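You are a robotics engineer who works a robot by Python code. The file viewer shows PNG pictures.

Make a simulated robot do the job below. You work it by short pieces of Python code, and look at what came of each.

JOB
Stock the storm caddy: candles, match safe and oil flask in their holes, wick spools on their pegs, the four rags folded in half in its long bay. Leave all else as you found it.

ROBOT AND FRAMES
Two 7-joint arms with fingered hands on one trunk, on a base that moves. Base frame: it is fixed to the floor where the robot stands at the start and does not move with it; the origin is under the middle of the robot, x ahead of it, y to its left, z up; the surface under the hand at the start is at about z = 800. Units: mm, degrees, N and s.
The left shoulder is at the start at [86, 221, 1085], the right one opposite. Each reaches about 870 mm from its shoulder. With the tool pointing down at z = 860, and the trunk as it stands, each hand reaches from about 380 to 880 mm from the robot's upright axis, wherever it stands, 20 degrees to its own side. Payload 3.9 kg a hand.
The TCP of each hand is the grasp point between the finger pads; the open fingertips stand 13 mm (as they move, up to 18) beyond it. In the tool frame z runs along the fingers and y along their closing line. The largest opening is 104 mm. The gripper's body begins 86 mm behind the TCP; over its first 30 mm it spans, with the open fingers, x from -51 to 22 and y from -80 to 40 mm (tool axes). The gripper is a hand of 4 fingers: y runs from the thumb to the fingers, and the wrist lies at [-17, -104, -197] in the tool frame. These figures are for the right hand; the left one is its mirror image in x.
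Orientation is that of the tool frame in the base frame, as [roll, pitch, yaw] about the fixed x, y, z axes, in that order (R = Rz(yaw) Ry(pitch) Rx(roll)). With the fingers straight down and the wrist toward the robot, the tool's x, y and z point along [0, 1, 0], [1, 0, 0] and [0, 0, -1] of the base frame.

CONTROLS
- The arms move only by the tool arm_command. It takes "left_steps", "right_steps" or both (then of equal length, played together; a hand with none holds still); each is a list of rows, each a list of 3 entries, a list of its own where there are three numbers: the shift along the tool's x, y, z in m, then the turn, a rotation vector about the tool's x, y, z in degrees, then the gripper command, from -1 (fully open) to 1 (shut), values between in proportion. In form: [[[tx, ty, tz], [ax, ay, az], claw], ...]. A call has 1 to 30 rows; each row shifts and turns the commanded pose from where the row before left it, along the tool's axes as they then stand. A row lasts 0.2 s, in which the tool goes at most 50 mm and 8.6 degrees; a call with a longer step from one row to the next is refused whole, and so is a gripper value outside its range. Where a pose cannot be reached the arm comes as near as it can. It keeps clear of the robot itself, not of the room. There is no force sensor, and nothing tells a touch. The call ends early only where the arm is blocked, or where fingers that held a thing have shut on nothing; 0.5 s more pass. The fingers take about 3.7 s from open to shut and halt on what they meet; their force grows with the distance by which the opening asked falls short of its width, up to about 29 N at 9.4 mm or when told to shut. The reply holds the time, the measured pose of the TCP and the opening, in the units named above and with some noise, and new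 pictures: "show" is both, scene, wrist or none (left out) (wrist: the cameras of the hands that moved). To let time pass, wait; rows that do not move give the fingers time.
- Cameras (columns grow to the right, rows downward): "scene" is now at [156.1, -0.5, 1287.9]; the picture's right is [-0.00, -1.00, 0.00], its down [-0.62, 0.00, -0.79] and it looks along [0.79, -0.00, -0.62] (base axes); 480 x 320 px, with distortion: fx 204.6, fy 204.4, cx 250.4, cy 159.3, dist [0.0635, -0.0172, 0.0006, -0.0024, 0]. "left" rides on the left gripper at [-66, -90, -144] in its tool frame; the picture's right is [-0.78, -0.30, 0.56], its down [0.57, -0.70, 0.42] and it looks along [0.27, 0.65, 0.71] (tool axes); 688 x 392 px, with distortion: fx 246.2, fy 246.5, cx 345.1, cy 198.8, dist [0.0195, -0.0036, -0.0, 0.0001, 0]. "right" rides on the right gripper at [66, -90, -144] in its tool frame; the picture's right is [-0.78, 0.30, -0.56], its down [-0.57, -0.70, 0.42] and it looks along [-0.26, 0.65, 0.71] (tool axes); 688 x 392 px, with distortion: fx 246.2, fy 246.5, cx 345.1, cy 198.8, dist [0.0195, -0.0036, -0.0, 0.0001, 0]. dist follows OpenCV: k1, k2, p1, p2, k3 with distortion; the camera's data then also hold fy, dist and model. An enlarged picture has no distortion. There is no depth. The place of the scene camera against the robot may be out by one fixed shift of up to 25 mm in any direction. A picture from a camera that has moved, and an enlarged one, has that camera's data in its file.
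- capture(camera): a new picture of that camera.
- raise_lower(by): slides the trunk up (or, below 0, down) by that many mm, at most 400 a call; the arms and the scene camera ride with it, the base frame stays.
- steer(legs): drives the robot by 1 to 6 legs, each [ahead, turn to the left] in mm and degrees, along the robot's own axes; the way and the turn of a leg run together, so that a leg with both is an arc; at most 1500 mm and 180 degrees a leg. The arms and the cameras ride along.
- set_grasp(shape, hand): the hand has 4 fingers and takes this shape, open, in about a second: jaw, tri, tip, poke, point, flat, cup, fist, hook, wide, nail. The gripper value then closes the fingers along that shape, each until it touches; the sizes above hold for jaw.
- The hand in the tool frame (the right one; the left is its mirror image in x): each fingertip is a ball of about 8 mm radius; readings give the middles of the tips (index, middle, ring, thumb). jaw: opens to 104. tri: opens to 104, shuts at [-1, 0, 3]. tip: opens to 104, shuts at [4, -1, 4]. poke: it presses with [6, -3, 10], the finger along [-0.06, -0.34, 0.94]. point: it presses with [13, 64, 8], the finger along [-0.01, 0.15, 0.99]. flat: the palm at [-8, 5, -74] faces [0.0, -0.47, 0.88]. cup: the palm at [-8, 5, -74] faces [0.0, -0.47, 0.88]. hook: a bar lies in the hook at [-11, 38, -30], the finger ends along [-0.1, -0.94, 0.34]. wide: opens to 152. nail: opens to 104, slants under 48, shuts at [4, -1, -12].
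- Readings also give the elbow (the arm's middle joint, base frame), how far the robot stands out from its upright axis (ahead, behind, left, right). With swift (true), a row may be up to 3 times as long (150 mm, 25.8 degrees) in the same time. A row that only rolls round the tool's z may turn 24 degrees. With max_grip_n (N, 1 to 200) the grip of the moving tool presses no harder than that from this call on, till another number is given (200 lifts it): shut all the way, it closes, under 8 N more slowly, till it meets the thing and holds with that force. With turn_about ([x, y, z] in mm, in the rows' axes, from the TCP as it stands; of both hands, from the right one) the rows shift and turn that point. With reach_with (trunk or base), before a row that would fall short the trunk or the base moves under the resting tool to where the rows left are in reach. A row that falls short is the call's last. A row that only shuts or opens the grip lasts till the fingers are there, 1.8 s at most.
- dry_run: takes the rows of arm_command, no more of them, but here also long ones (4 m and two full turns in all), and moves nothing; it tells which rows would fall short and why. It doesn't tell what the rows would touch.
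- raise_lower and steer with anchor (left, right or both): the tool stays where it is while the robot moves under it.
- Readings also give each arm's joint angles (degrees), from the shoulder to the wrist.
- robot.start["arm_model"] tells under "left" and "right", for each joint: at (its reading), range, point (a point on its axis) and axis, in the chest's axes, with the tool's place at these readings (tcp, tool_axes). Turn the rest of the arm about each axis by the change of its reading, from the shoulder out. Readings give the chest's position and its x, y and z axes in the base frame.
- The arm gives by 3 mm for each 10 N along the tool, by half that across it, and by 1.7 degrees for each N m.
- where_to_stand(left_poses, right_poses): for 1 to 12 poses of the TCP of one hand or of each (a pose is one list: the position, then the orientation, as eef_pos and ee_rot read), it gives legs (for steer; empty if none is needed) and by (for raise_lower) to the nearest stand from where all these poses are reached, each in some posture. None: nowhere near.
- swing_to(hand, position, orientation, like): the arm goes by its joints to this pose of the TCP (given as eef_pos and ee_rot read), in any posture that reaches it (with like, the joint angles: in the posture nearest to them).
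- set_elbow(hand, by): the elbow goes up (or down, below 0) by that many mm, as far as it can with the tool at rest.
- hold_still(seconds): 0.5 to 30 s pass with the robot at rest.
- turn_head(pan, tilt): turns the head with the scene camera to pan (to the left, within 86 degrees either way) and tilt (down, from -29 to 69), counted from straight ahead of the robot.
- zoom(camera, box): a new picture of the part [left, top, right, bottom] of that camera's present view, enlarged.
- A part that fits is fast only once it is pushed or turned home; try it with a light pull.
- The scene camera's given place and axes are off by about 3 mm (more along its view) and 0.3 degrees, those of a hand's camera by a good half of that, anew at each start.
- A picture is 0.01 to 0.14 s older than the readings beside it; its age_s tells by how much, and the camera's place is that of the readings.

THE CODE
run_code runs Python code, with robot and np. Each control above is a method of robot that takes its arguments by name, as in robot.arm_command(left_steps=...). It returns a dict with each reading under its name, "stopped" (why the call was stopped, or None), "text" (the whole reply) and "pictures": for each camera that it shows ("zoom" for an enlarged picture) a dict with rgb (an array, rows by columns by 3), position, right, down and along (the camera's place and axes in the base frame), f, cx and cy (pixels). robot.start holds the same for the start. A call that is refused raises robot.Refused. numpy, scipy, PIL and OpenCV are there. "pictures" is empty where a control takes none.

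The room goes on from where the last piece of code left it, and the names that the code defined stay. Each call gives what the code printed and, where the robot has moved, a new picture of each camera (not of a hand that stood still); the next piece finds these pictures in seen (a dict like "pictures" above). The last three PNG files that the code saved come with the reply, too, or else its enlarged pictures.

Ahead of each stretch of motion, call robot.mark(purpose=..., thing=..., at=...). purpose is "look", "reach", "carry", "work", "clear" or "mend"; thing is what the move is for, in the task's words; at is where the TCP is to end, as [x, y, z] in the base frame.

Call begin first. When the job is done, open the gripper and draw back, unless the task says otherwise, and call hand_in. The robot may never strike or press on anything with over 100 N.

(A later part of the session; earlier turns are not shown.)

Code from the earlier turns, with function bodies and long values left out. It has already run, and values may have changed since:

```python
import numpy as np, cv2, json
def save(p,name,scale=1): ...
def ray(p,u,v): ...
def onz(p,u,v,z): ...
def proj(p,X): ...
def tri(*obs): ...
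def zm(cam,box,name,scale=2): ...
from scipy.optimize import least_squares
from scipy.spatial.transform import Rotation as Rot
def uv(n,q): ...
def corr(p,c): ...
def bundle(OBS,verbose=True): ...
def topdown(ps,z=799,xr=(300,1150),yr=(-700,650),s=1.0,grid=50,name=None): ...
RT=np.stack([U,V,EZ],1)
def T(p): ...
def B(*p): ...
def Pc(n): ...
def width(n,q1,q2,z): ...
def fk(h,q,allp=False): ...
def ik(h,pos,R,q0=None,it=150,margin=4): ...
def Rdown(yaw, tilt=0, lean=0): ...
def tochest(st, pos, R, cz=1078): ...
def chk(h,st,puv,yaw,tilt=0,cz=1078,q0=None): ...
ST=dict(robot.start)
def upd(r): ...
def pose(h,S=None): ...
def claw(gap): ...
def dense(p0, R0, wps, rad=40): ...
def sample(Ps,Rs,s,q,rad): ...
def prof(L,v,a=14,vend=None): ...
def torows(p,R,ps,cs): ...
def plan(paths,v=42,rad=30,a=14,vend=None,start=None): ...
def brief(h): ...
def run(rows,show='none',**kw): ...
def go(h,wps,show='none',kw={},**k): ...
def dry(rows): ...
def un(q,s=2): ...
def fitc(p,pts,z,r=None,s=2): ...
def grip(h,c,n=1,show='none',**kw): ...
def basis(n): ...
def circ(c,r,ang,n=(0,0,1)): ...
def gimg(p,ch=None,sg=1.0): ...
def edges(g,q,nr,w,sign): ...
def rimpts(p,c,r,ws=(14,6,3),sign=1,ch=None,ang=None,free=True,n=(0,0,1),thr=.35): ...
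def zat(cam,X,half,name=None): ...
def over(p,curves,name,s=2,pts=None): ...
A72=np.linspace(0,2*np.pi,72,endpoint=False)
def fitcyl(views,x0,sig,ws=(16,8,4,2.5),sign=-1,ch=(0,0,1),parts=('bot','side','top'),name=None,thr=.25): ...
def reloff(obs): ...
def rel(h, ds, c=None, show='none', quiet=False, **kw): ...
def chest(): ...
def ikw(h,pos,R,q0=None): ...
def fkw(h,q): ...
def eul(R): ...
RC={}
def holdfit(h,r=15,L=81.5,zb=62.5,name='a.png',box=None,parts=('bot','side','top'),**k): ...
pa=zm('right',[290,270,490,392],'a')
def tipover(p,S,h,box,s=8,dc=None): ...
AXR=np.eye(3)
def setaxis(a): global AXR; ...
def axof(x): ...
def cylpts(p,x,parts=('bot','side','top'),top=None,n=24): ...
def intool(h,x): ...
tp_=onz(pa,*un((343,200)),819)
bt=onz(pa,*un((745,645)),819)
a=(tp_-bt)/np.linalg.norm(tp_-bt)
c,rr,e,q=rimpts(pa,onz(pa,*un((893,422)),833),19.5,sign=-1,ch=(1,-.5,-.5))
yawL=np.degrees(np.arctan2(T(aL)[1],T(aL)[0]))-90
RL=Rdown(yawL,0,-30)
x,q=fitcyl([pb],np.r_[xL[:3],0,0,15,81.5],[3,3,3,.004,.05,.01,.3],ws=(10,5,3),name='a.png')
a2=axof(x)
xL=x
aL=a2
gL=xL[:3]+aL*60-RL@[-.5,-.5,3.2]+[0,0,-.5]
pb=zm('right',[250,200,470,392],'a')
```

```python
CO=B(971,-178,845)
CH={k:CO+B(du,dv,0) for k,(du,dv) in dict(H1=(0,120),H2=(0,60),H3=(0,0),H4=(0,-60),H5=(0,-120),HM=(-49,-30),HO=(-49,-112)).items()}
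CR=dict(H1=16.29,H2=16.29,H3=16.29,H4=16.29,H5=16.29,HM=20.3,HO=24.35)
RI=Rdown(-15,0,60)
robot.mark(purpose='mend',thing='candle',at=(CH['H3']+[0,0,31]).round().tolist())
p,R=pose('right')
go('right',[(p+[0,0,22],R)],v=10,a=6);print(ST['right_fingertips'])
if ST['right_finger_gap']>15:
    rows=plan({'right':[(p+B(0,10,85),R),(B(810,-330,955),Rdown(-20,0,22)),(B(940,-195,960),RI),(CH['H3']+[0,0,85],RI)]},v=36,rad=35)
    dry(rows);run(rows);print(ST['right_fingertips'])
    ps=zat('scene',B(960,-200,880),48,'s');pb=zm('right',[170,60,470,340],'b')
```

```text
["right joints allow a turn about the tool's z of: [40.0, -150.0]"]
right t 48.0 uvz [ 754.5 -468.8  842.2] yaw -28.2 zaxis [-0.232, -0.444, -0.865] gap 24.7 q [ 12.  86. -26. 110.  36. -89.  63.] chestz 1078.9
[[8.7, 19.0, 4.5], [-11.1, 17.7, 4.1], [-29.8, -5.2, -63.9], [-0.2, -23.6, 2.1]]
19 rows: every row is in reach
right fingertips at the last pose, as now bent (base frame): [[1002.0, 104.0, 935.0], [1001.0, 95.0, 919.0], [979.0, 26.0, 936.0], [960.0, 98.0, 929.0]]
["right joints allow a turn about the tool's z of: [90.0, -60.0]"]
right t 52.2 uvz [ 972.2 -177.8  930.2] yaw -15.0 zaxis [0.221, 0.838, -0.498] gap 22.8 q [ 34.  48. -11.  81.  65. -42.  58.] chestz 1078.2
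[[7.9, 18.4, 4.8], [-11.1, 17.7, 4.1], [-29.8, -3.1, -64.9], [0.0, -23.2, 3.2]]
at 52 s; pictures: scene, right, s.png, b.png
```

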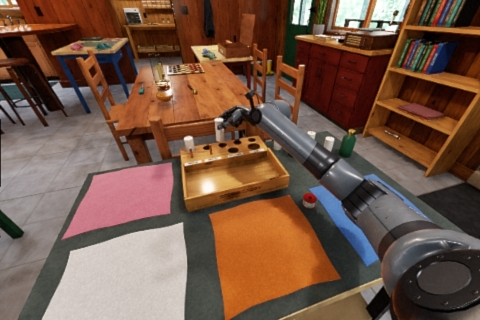

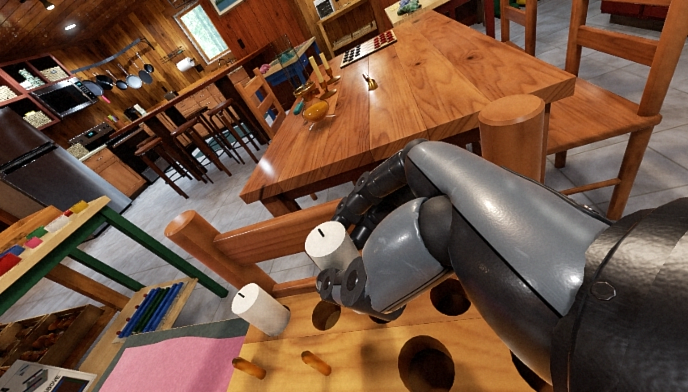

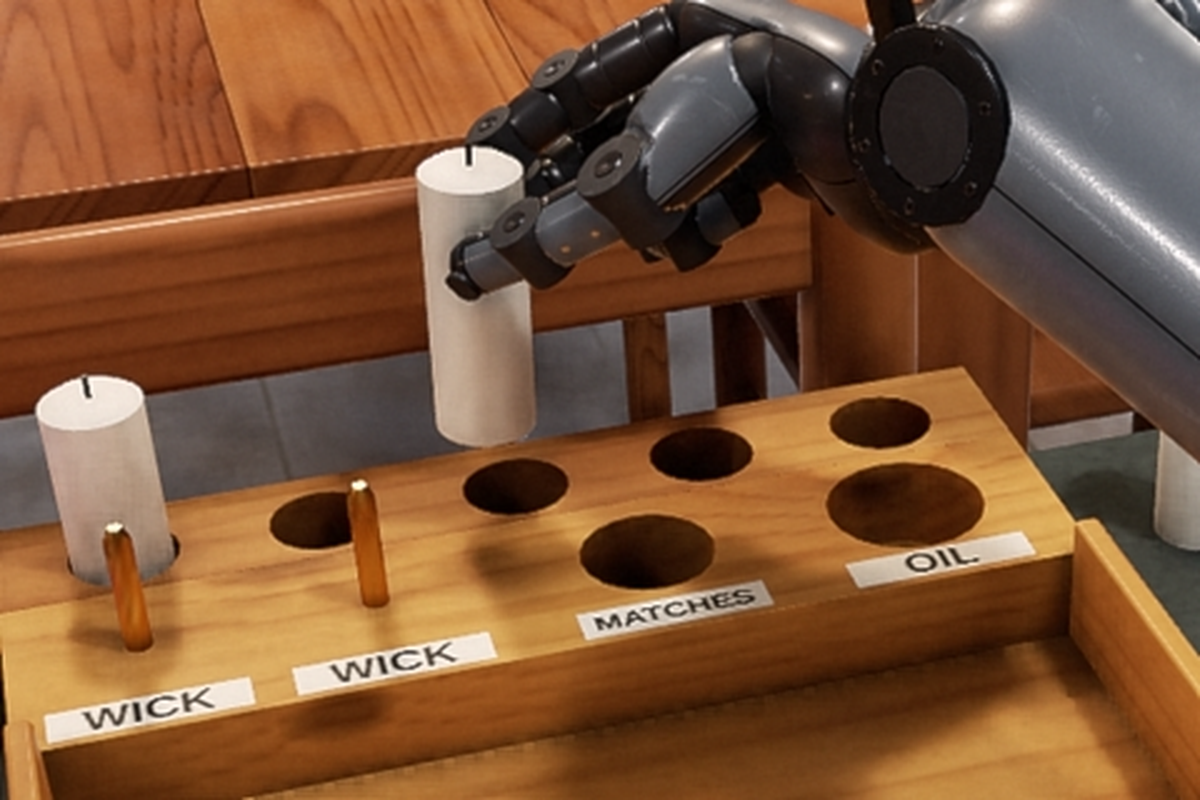

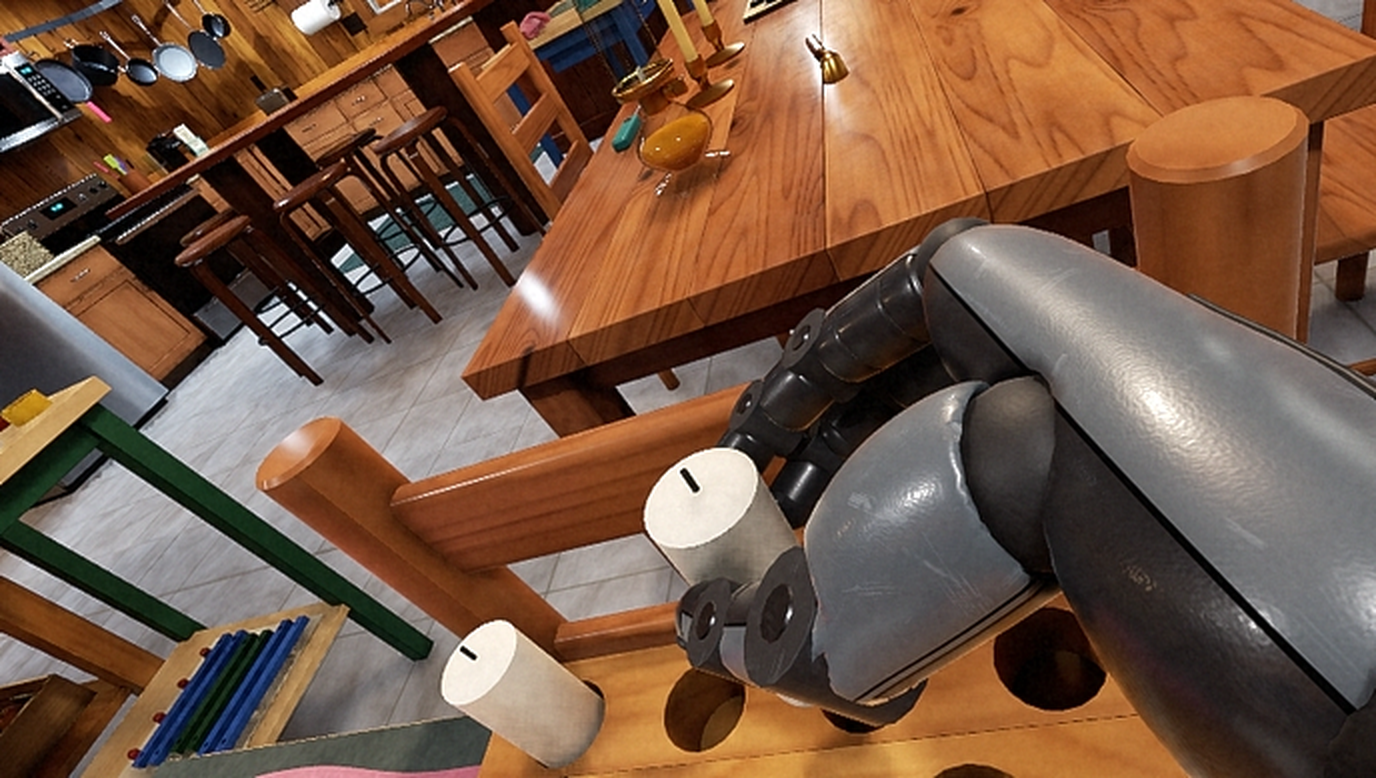

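```python
def reg(pics,holes,c0=None,ws=(24,12,6,3,2.5),sr=.4,verbose=True,extra=None):
    c=np.zeros(6) if c0 is None else np.array(c0,float);gs=[gimg(p,(.7,.3,0)) for p in pics]
    def model(p,c):
        pc=corr(p,c);Q=[];N=[]
        for k in holes:
            q=proj(pc,circ(CH[k],CR[k],A72));tg=proj(pc,circ(CH[k],CR[k],A72+.01))-q;nr=np.c_[tg[:,1],-tg[:,0]];nr/=np.linalg.norm(nr,axis=1)[:,None]
            nr*=np.sign(((q-proj(pc,CH[k]))*nr).sum(1))[:,None];Q.append(q);N.append(nr)
        return np.vstack(Q),np.vstack(N)
    for w in ws:
        ob=[]
        for p,g in zip(pics,gs):
            q,nr=model(p,c);e,st=edges(g,q,nr,w,1);ok=st>.4*np.percentile(st[st>0],75) if (st>0).any() else st>0;ob.append((e,nr,ok))
        f=lambda c:np.concatenate([((model(p,c)[0]-e)*nr).sum(1)[ok]/.7 for p,(e,nr,ok) in zip(pics,ob)])
        for _ in range(3):
            wt=1/(1+(f(c)/max(w/4,1))**2)
            c=least_squares(lambda c:np.r_[f(c)*wt,c[:3]/20,c[3:]/sr],c).x
    res=f(c)*.7
    if verbose: print('reg',T(c[:3]),np.round(c[3:],2).tolist(),int((np.abs(res)<1).sum()),len(res),round(float(np.median(np.abs(res))),2))
    return c
pb=zm('right',[290,205,480,392],'b');pb2=zm('right',[210,260,480,392],'c')
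cS=reg([ps],['H2','H3','H4','H5','HM','HO'],c0=np.r_[B(-6,-3,0),0,0,0],ws=(12,6,3,2.5))
cR=reg([pb,pb2],['H2','H3','H4','HM'])
vs=[corr(pb,cR),corr(ps,cS)]
p,R=pose('right');x0=np.r_[p+cR[:3]+R@[-.5,-2.5,3.2]-[0,0,60],0,0,15,81.5]
x,q=fitcyl(vs[:1],x0,[5,5,5,.05,.05,.01,.3],parts=('side','top','topn'),ws=(12,6,3));print(T(x[:3]-CH['H3']),T(axof(x))*100,q)
x,q=fitcyl(vs,x,[5,5,5,.05,.05,.01,.3],ws=(12,6,3,2));print('both',T(x[:3]-CH['H3']),T(axof(x))*100,q)
over(vs[0],[cylpts(vs[0],x,n=60)[2]]+[circ(CH[k],CR[k],A72) for k in CH],'a.png');over(vs[1],[cylpts(vs[1],x)[2]]+[circ(CH[k],CR[k],A72) for k in CH],'b.png',s=3)
```

```text
reg [-1.1 -9.4 -2.9] [0.37, 0.01, 0.18] 399 401 0.01
reg [-1.6 -2.2  2.4] [0.91, 0.0, 0.32] 329 355 0.26
[-3.6  7.4 27.9] [-0.2 -3.8 99.9] (59, 61, 0.02)
both [-3.9  7.6 27.3] [ 0.6 -3.7 99.9] (107, 114, 0.23)
at 52 s; pictures: c.png, a.png, b.png
```

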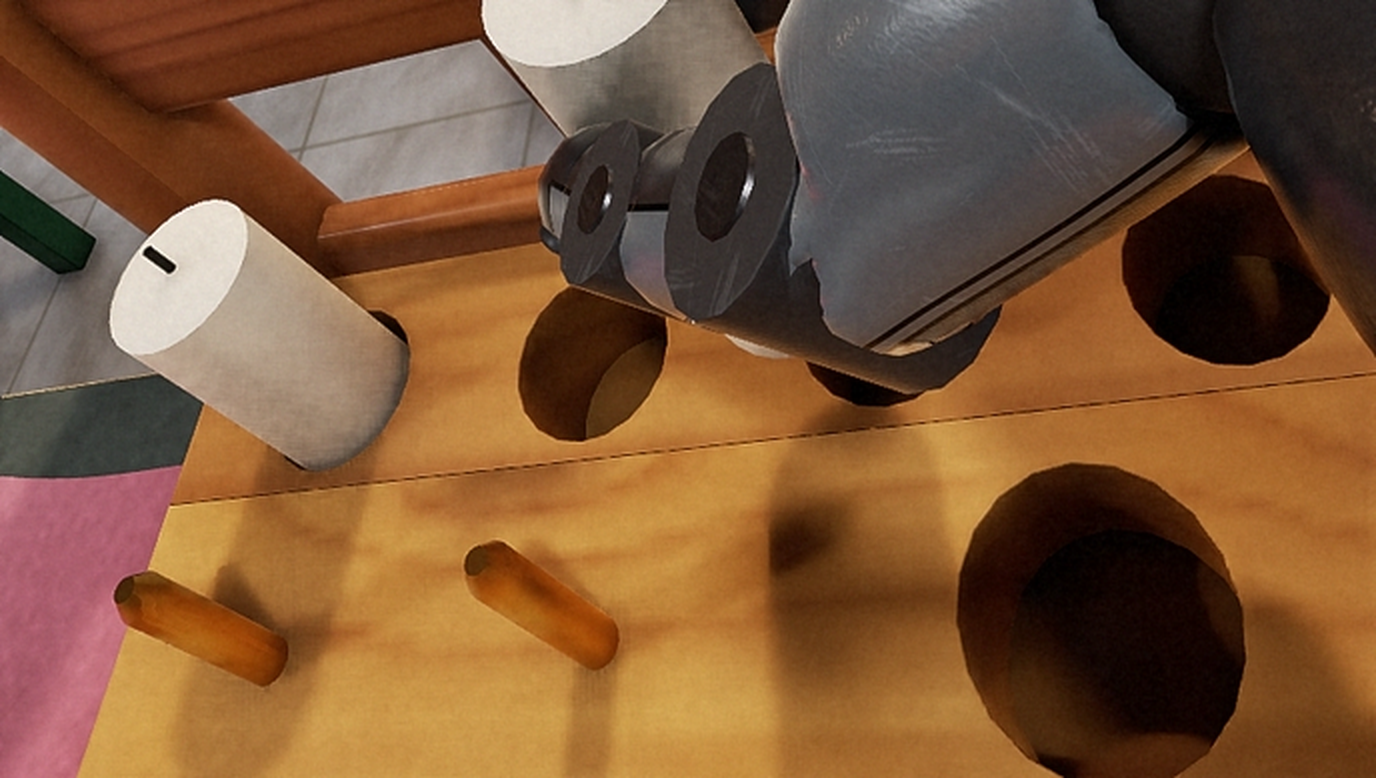

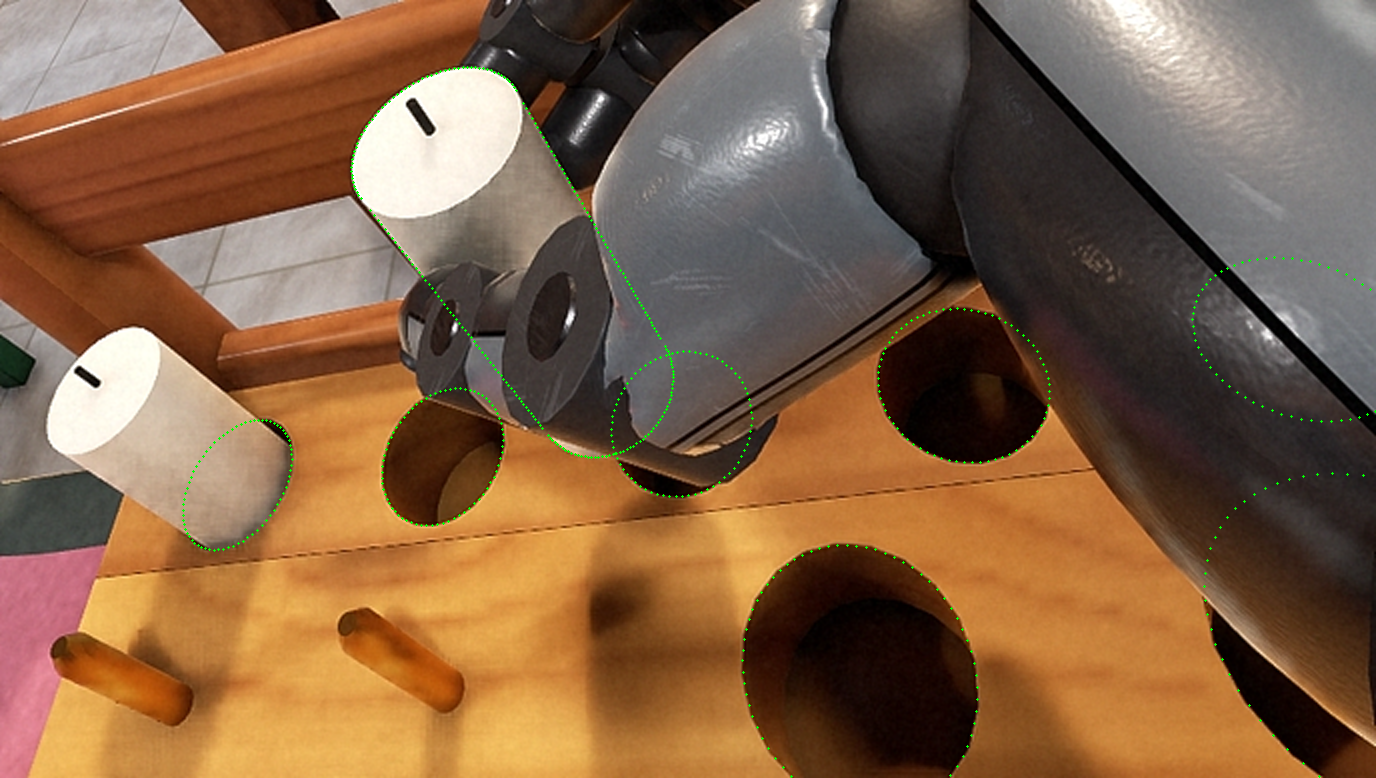

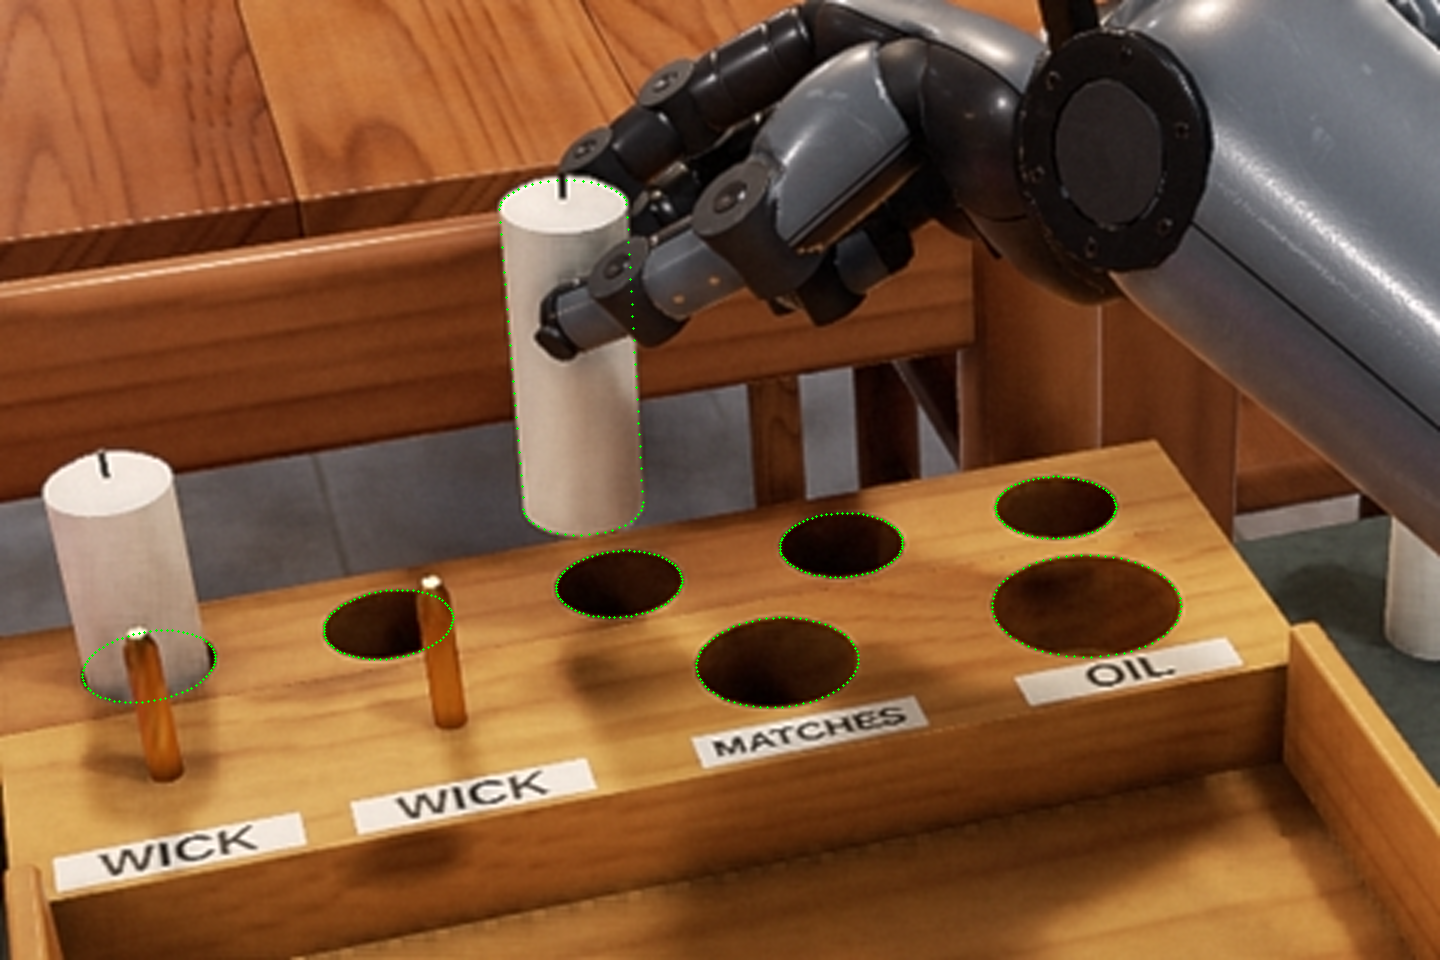

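```python
def regtool(h,cR,pic):
    p,R=pose(h);Rc=Rot.from_rotvec(np.radians(cR[3:])).as_matrix();o=np.array(pic['position']);return o+cR[:3]+Rc@(p-o)
def alignpose(h,x,cR,pic,target,straight=True):
    p,R=pose(h);pr=regtool(h,cR,pic);a=axof(x)
    Rf=Rot.from_rotvec(np.cross(a,[0,0,1.])*(1 if straight else 0)).as_matrix()
    return p+(target+Rf@(pr-x[:3])-pr),Rf@R
def measure(h,hole,holes,boxes,x0,parts=('bot','side','top'),sview=True,holesS=None,**k):
    global cS,cR,pb,ps
    pics=[robot.zoom(camera=h,box=b)['pictures']['zoom'] for b in boxes];pb=pics[0]
    cR=reg(pics,holes,c0=cR,ws=(16,8,4,2.5));vs=[corr(pb,cR)]
    if sview:
        ps=zat('scene',B(960,-200,880),48);cS=reg([ps],holesS or holes,c0=cS,ws=(8,4,2.5));vs.append(corr(ps,cS))
    x,q=fitcyl(vs[:1],x0,[5,5,5,.05,.05,.01,.3],parts=parts,ws=(12,6,3),**k);print('hand ',T(x[:3]-CH[hole]),T(axof(x))*100,q)
    if sview:
        x,q=fitcyl(vs,x,[5,5,5,.05,.05,.01,.3],ws=(8,4,2),**k);print('both ',T(x[:3]-CH[hole]),T(axof(x))*100,q)
        over(vs[1],[cylpts(vs[1],x)[2]]+[circ(CH[k_],CR[k_],A72) for k_ in CH],'b.png',s=3)
    over(vs[0],[cylpts(vs[0],x,n=60)[2]]+[circ(CH[k_],CR[k_],A72) for k_ in CH],'a.png')
    return x
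pt,Rt=alignpose('right',x,cR,pb,CH['H3']+[0,0,4])
go('right',[(pt+[0,0,8],Rt),(pt,Rt)],v=12,a=8,rad=5)
x=measure('right','H3',['H2','H3','H4','HM'],[[290,205,480,392],[210,260,480,392]],np.r_[CH['H3']+[0,0,4],0,0,15,81.5],parts=('side','top','topn'),holesS=['H2','H4','H5','HM','HO'])
```

```text
["right joints allow a turn about the tool's z of: [90.0, -60.0]"]
right t 53.4 uvz [ 975.9 -183.5  906.7] yaw -15.4 zaxis [0.232, 0.818, -0.527] gap 22.8 q [ 33.  48. -12.  79.  64. -40.  56.] chestz 1078.2
reg [-0.1 -2.6  2.5] [0.98, 0.32, 0.43] 339 347 0.25
reg [-1.  -9.1 -2.7] [0.34, 0.02, 0.17] 310 315 0.03
hand  [ 0.5 -0.3  3.7] [ -0.3  -0.5 100. ] (61, 62, 0.03)
both  [ 0.6 -0.2  3. ] [  0.4  -0.2 100. ] (114, 121, 0.22)
at 53 s; pictures: scene, right, b.png, a.png
```

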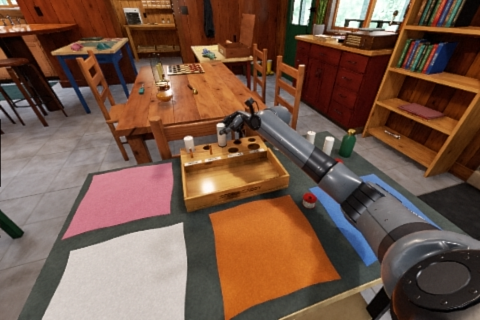

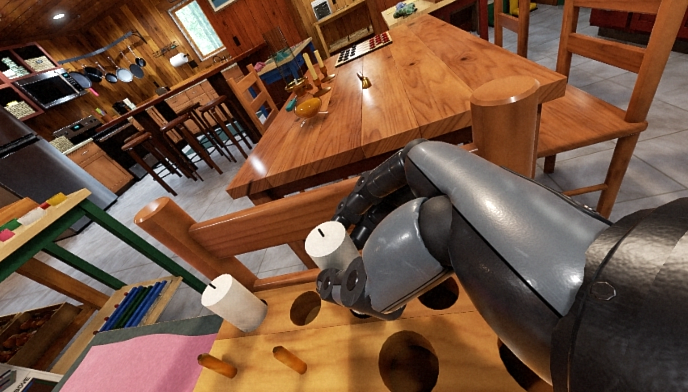

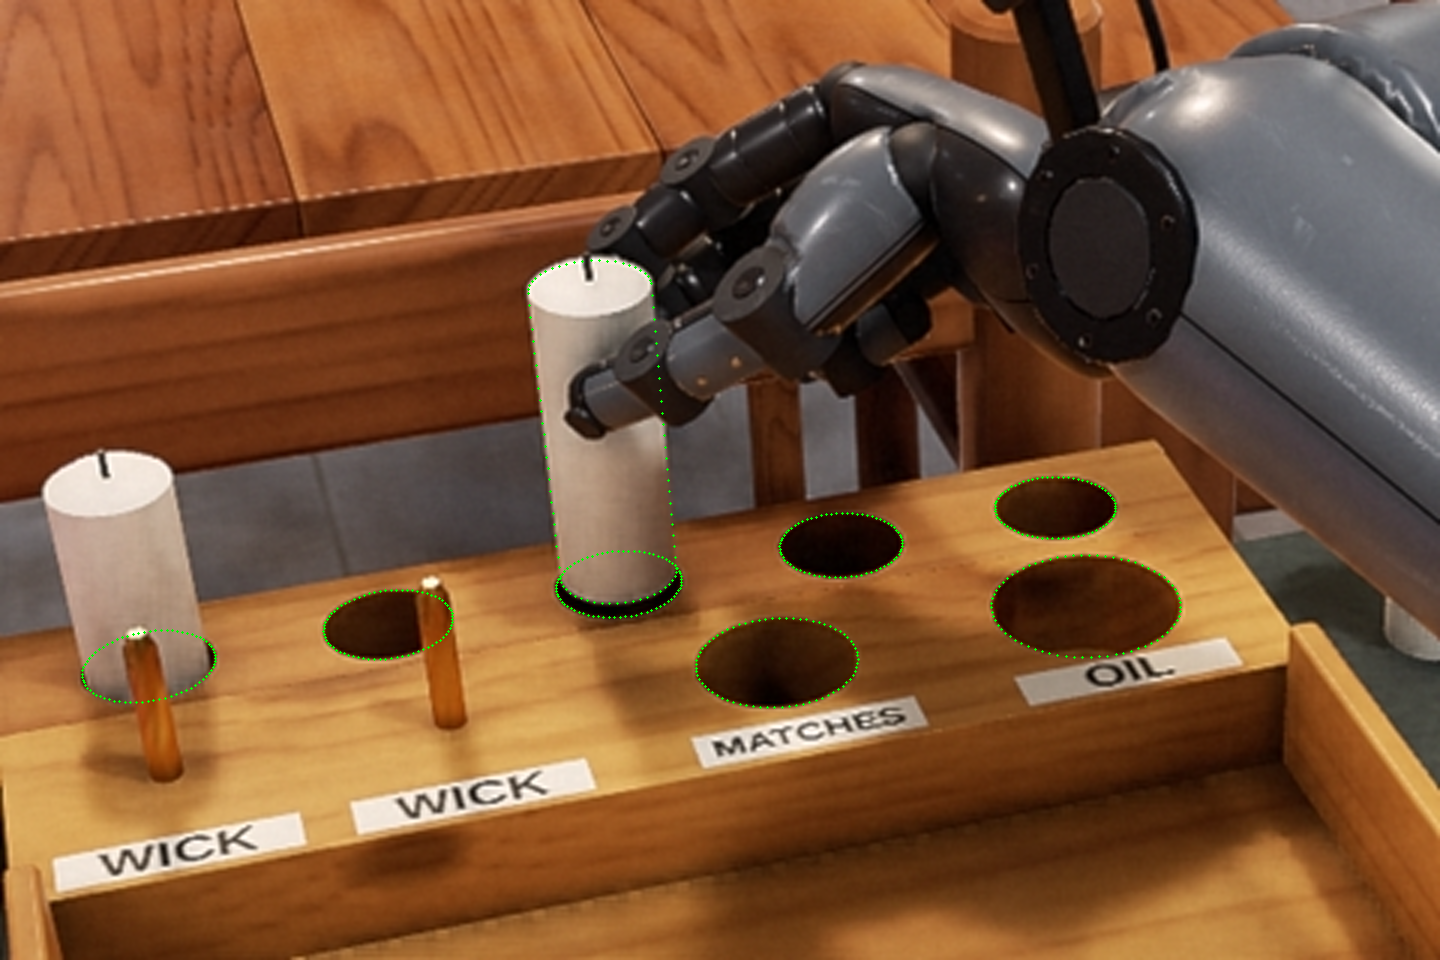

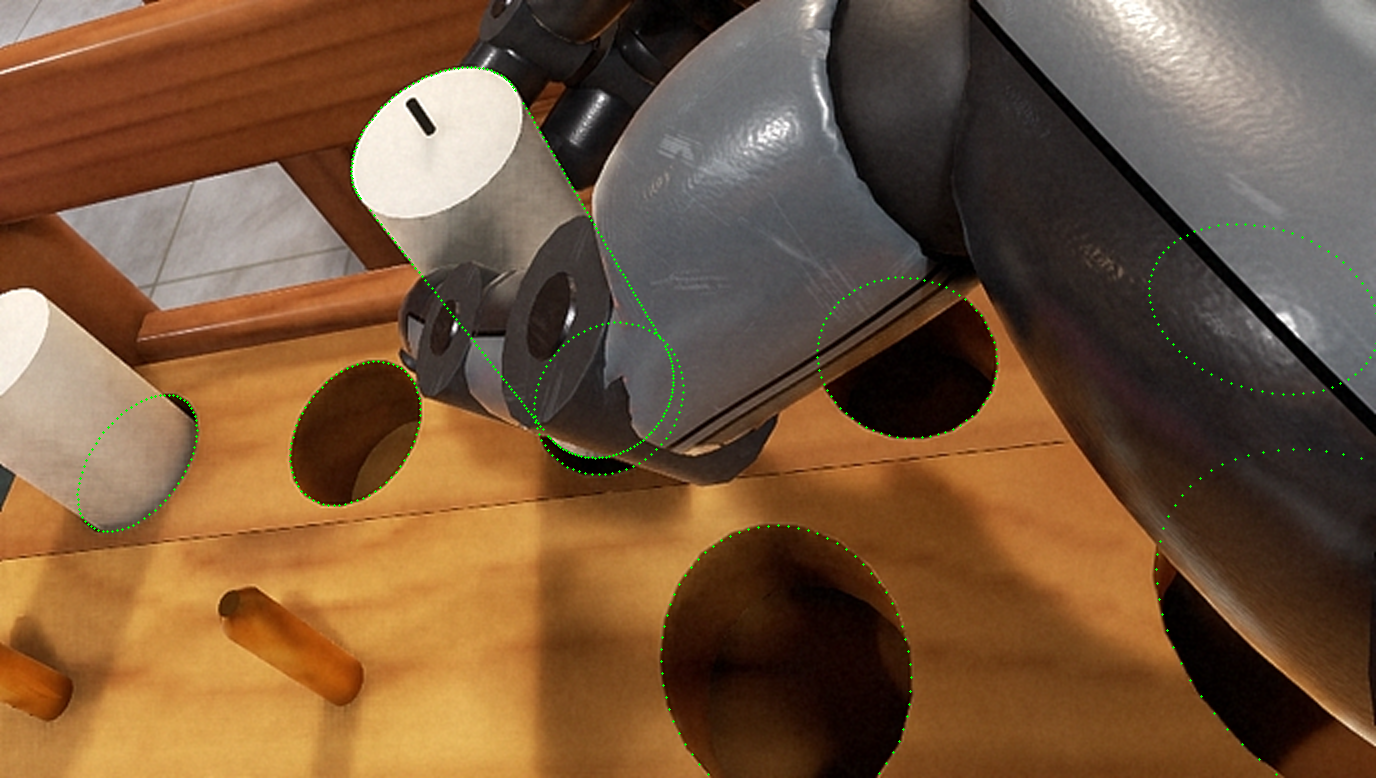

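```python
rel('right',[(-.5,.2,-1),(0,0,-3),(0,0,-5),(0,0,-7),(0,0,-7),(0,0,-6),(0,0,-3)]);print(ST['right_fingertips'])
x=measure('right','H3',['H2','H4','HM'],[[290,205,480,392],[210,260,480,392]],np.r_[CH['H3']+[0,0,-29],0,0,15,81.5],parts=('side','top','topn'),holesS=['H2','H4','H5','HM','HO'],sview=False)
ps=zat('scene',B(960,-200,880),48,'s')
```

```text
["right joints allow a turn about the tool's z of: [90.0, -50.0]"]
right t 55.1 uvz [ 975.4 -183.5  875.2] yaw -15.4 zaxis [0.232, 0.817, -0.528] gap 22.8 q [ 32.  46. -13.  77.  64. -38.  53.] chestz 1078.2
[[7.9, 18.4, 4.8], [-11.1, 17.7, 4.1], [-29.8, -3.1, -64.9], [0.0, -23.2, 3.2]]
reg [-0.4 -1.4  3.8] [0.61, 0.29, 0.26] 201 224 0.35
hand  [ -0.3  -0.5 -27.1] [ -0.    0.3 100. ] (62, 63, 0.03)
at 55 s; pictures: scene, right, a.png, s.png
```

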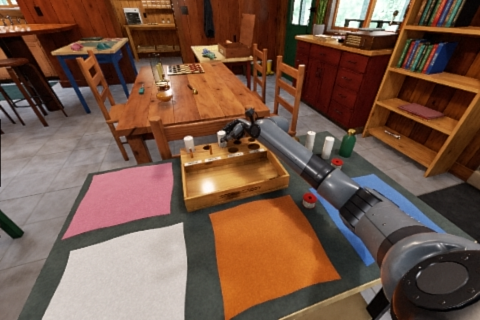

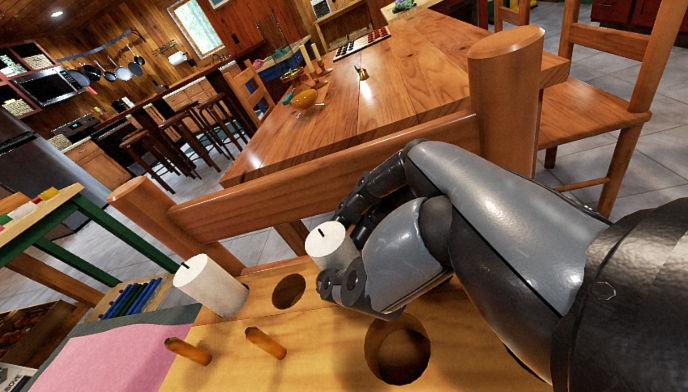

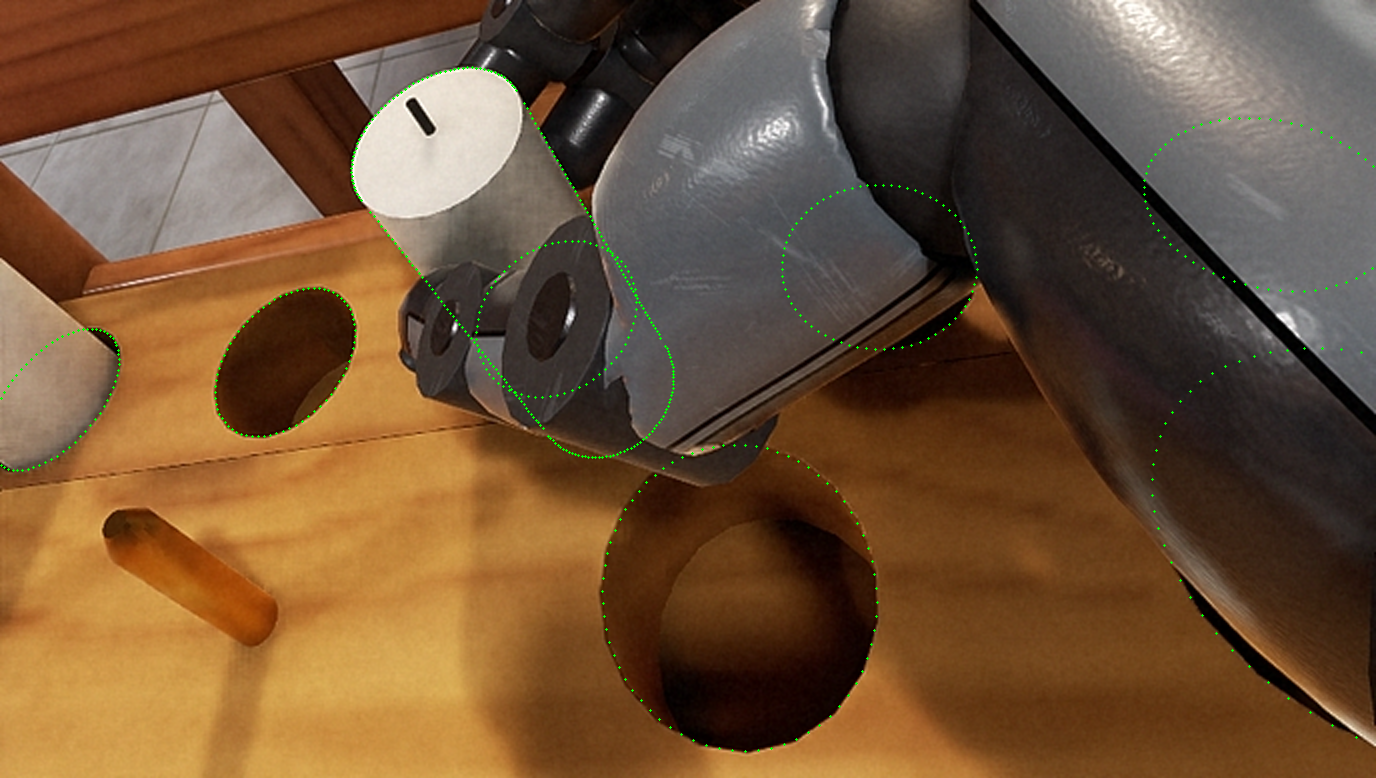

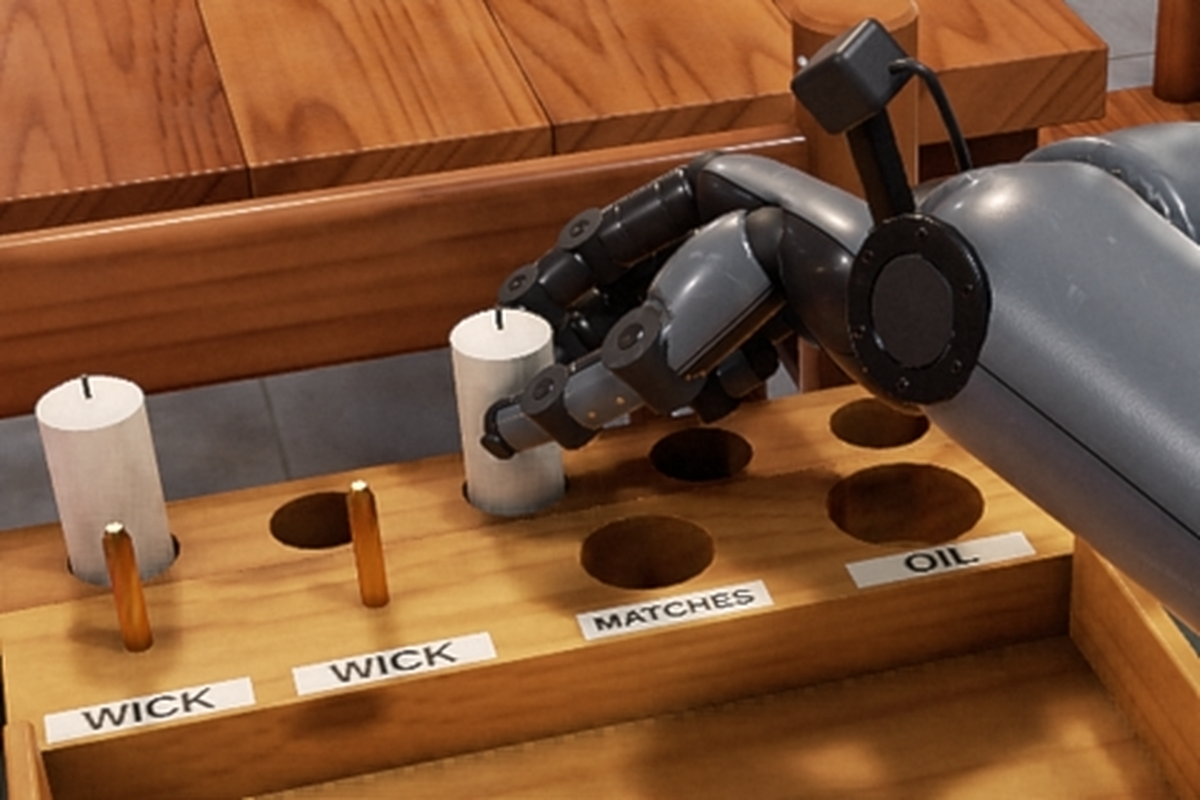

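```python
pr=regtool('right',cR,pb);Rr=Rot.from_rotvec(np.radians(cR[3:])).as_matrix()@pose('right')[1]
print('axis pt in tool',Rr.T@(x[:3]+axof(x)*60-pr))
robot.mark(purpose='clear',thing='candle',at=(pose('right')[0]+B(0,-25,60)).round().tolist())
grip('right',claw(48))
p,R=pose('right');Rg=Rdown(-18)
gA=RC['A'][:3]+[0,0,63]
robot.mark(purpose='reach',thing='candle',at=gA.round().tolist())
rows=plan({'right':[(p+B(-3,-18,55),R),(B(935,-330,960),Rdown(-18,0,12),claw(54)),(gA+[0,0,80],Rg),(gA+[0,0,52],Rg)]},v=38,rad=25)
dry(rows);run(rows)
pb=zm('right',[190,160,410,320],'b')
x,q=fitcyl([pb],RC['A'],[5,5,5,.004,.004,.01,.3],ws=(14,6,3),name='a.png');print(T(x[:3]),q,intool('right',x)[0],ST['right_fingertips'])
```

```text
axis pt in tool [ 0.4 -4.8  3.7]
["right joints allow a turn about the tool's z of: [90.0, -50.0]"]
right t 56.7 uvz [ 975.5 -183.5  875.7] yaw -15.4 zaxis [0.232, 0.818, -0.527] gap 47.5 q [ 32.  46. -13.  77.  64. -38.  53.] chestz 1078.2
13 rows: every row is in reach
right fingertips at the last pose, as now bent (base frame): [[1045.0, -116.0, 914.0], [1044.0, -137.0, 915.0], [1005.0, -154.0, 973.0], [980.0, -124.0, 916.0]]
["right joints allow a turn about the tool's z of: [70.0, -60.0]"]
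right t 59.7 uvz [ 939.3 -399.5  918.6] yaw -17.7 zaxis [-0.003, -0.004, -1.0] gap 53.0 q [ 46.  68. -30.  73.  51. -72.  42.] chestz 1077.7
[ 938.1 -400.2  803.3] (95, 95, 0.02) [ -0.4  -0.7 115.3] [[10.1, 34.4, 6.0], [-10.4, 34.8, 4.9], [-30.2, -7.3, -53.9], [0.4, -36.4, 3.4]]
at 60 s; pictures: scene, right, b.png, a.png
```

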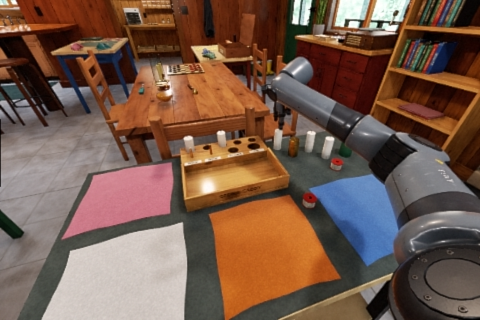

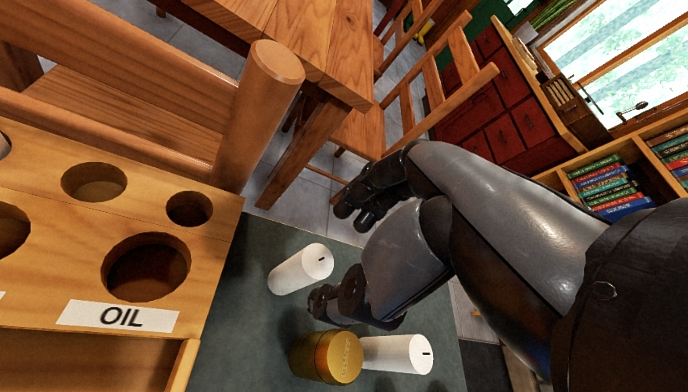

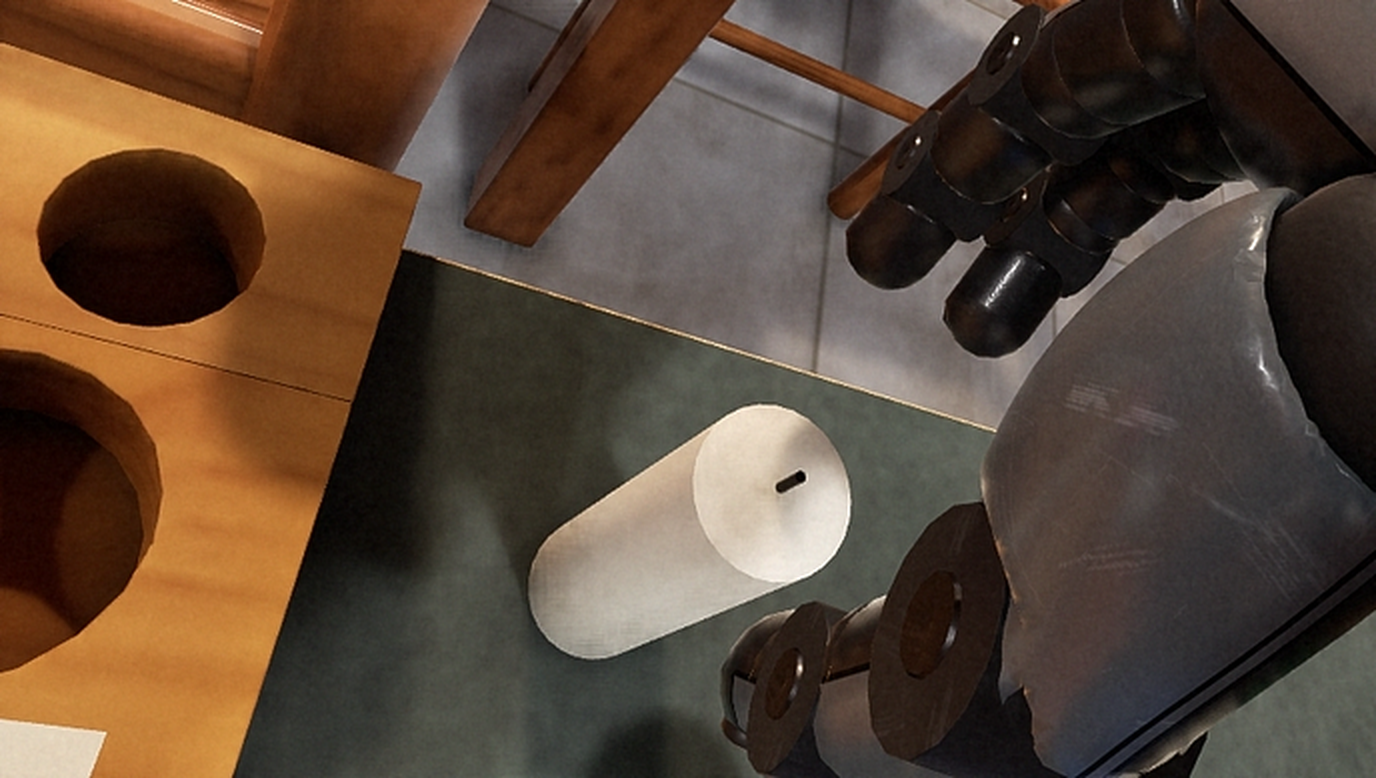

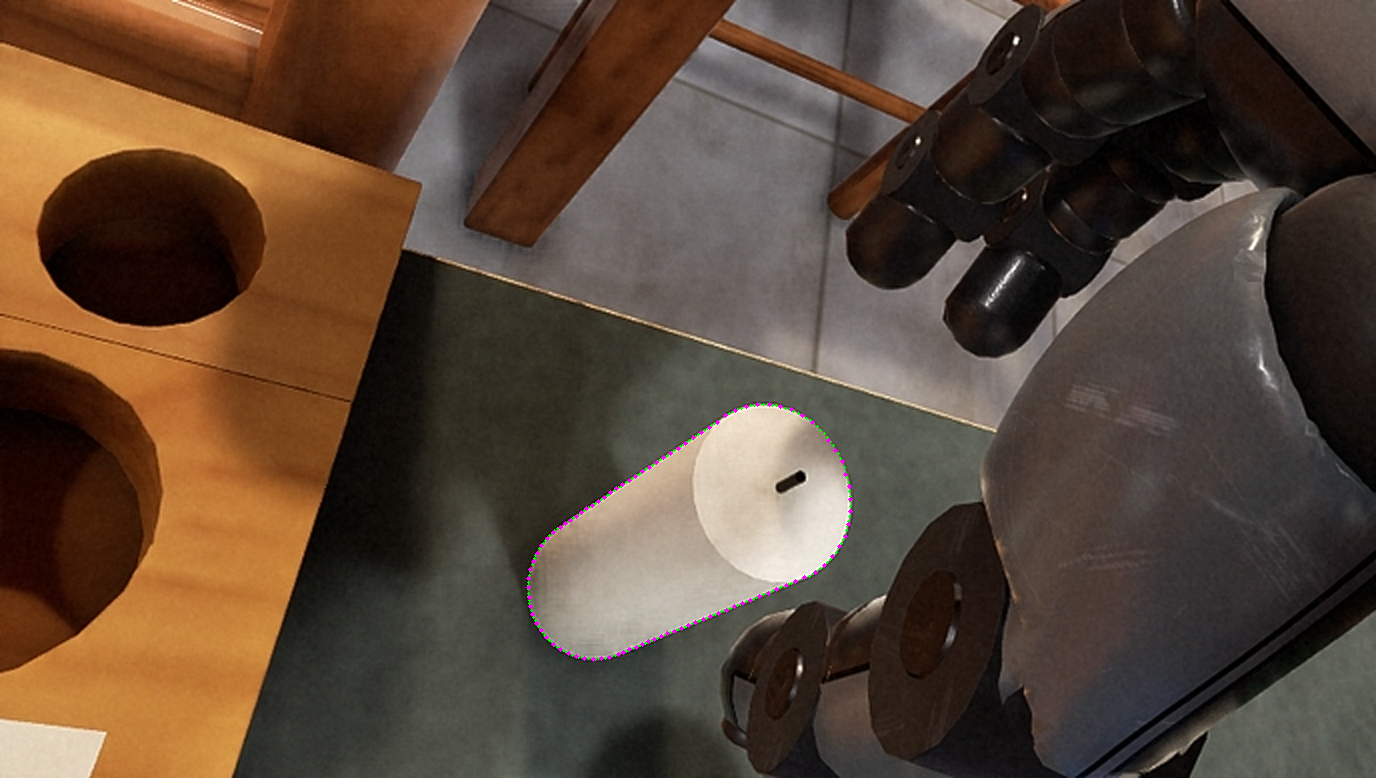

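```python
OFF=np.array([.5,-4.0,63])
xA=x
go('right',[(xA[:3]-Rg@OFF,Rg,claw(48))],v=18,a=9)
pb=zm('right',[190,160,410,320],'b')
x,q=fitcyl([pb],xA,[5,5,5,.004,.004,.01,.3],ws=(10,5,3),name='a.png');print(T(x[:3]),q,intool('right',x)[0],ST['right_fingertips'])
ps=zat('scene',x[:3]+[0,0,70],32,'s')
```

```text
["right joints allow a turn about the tool's z of: [70.0, -60.0]"]
right t 61.1 uvz [ 942.  -401.3  866.5] yaw -18.2 zaxis [0.001, 0.003, -1.0] gap 48.0 q [ 42.  65. -31.  72.  48. -67.  43.] chestz 1077.6
[ 938.2 -400.   803.3] (68, 72, 0.04) [-0.1 -4.  63.2] [[10.0, 31.7, 5.0], [-10.6, 31.9, 3.4], [-30.2, -7.3, -53.9], [-0.3, -32.2, 2.2]]
at 61 s; pictures: scene, right, b.png, a.png, s.png
```

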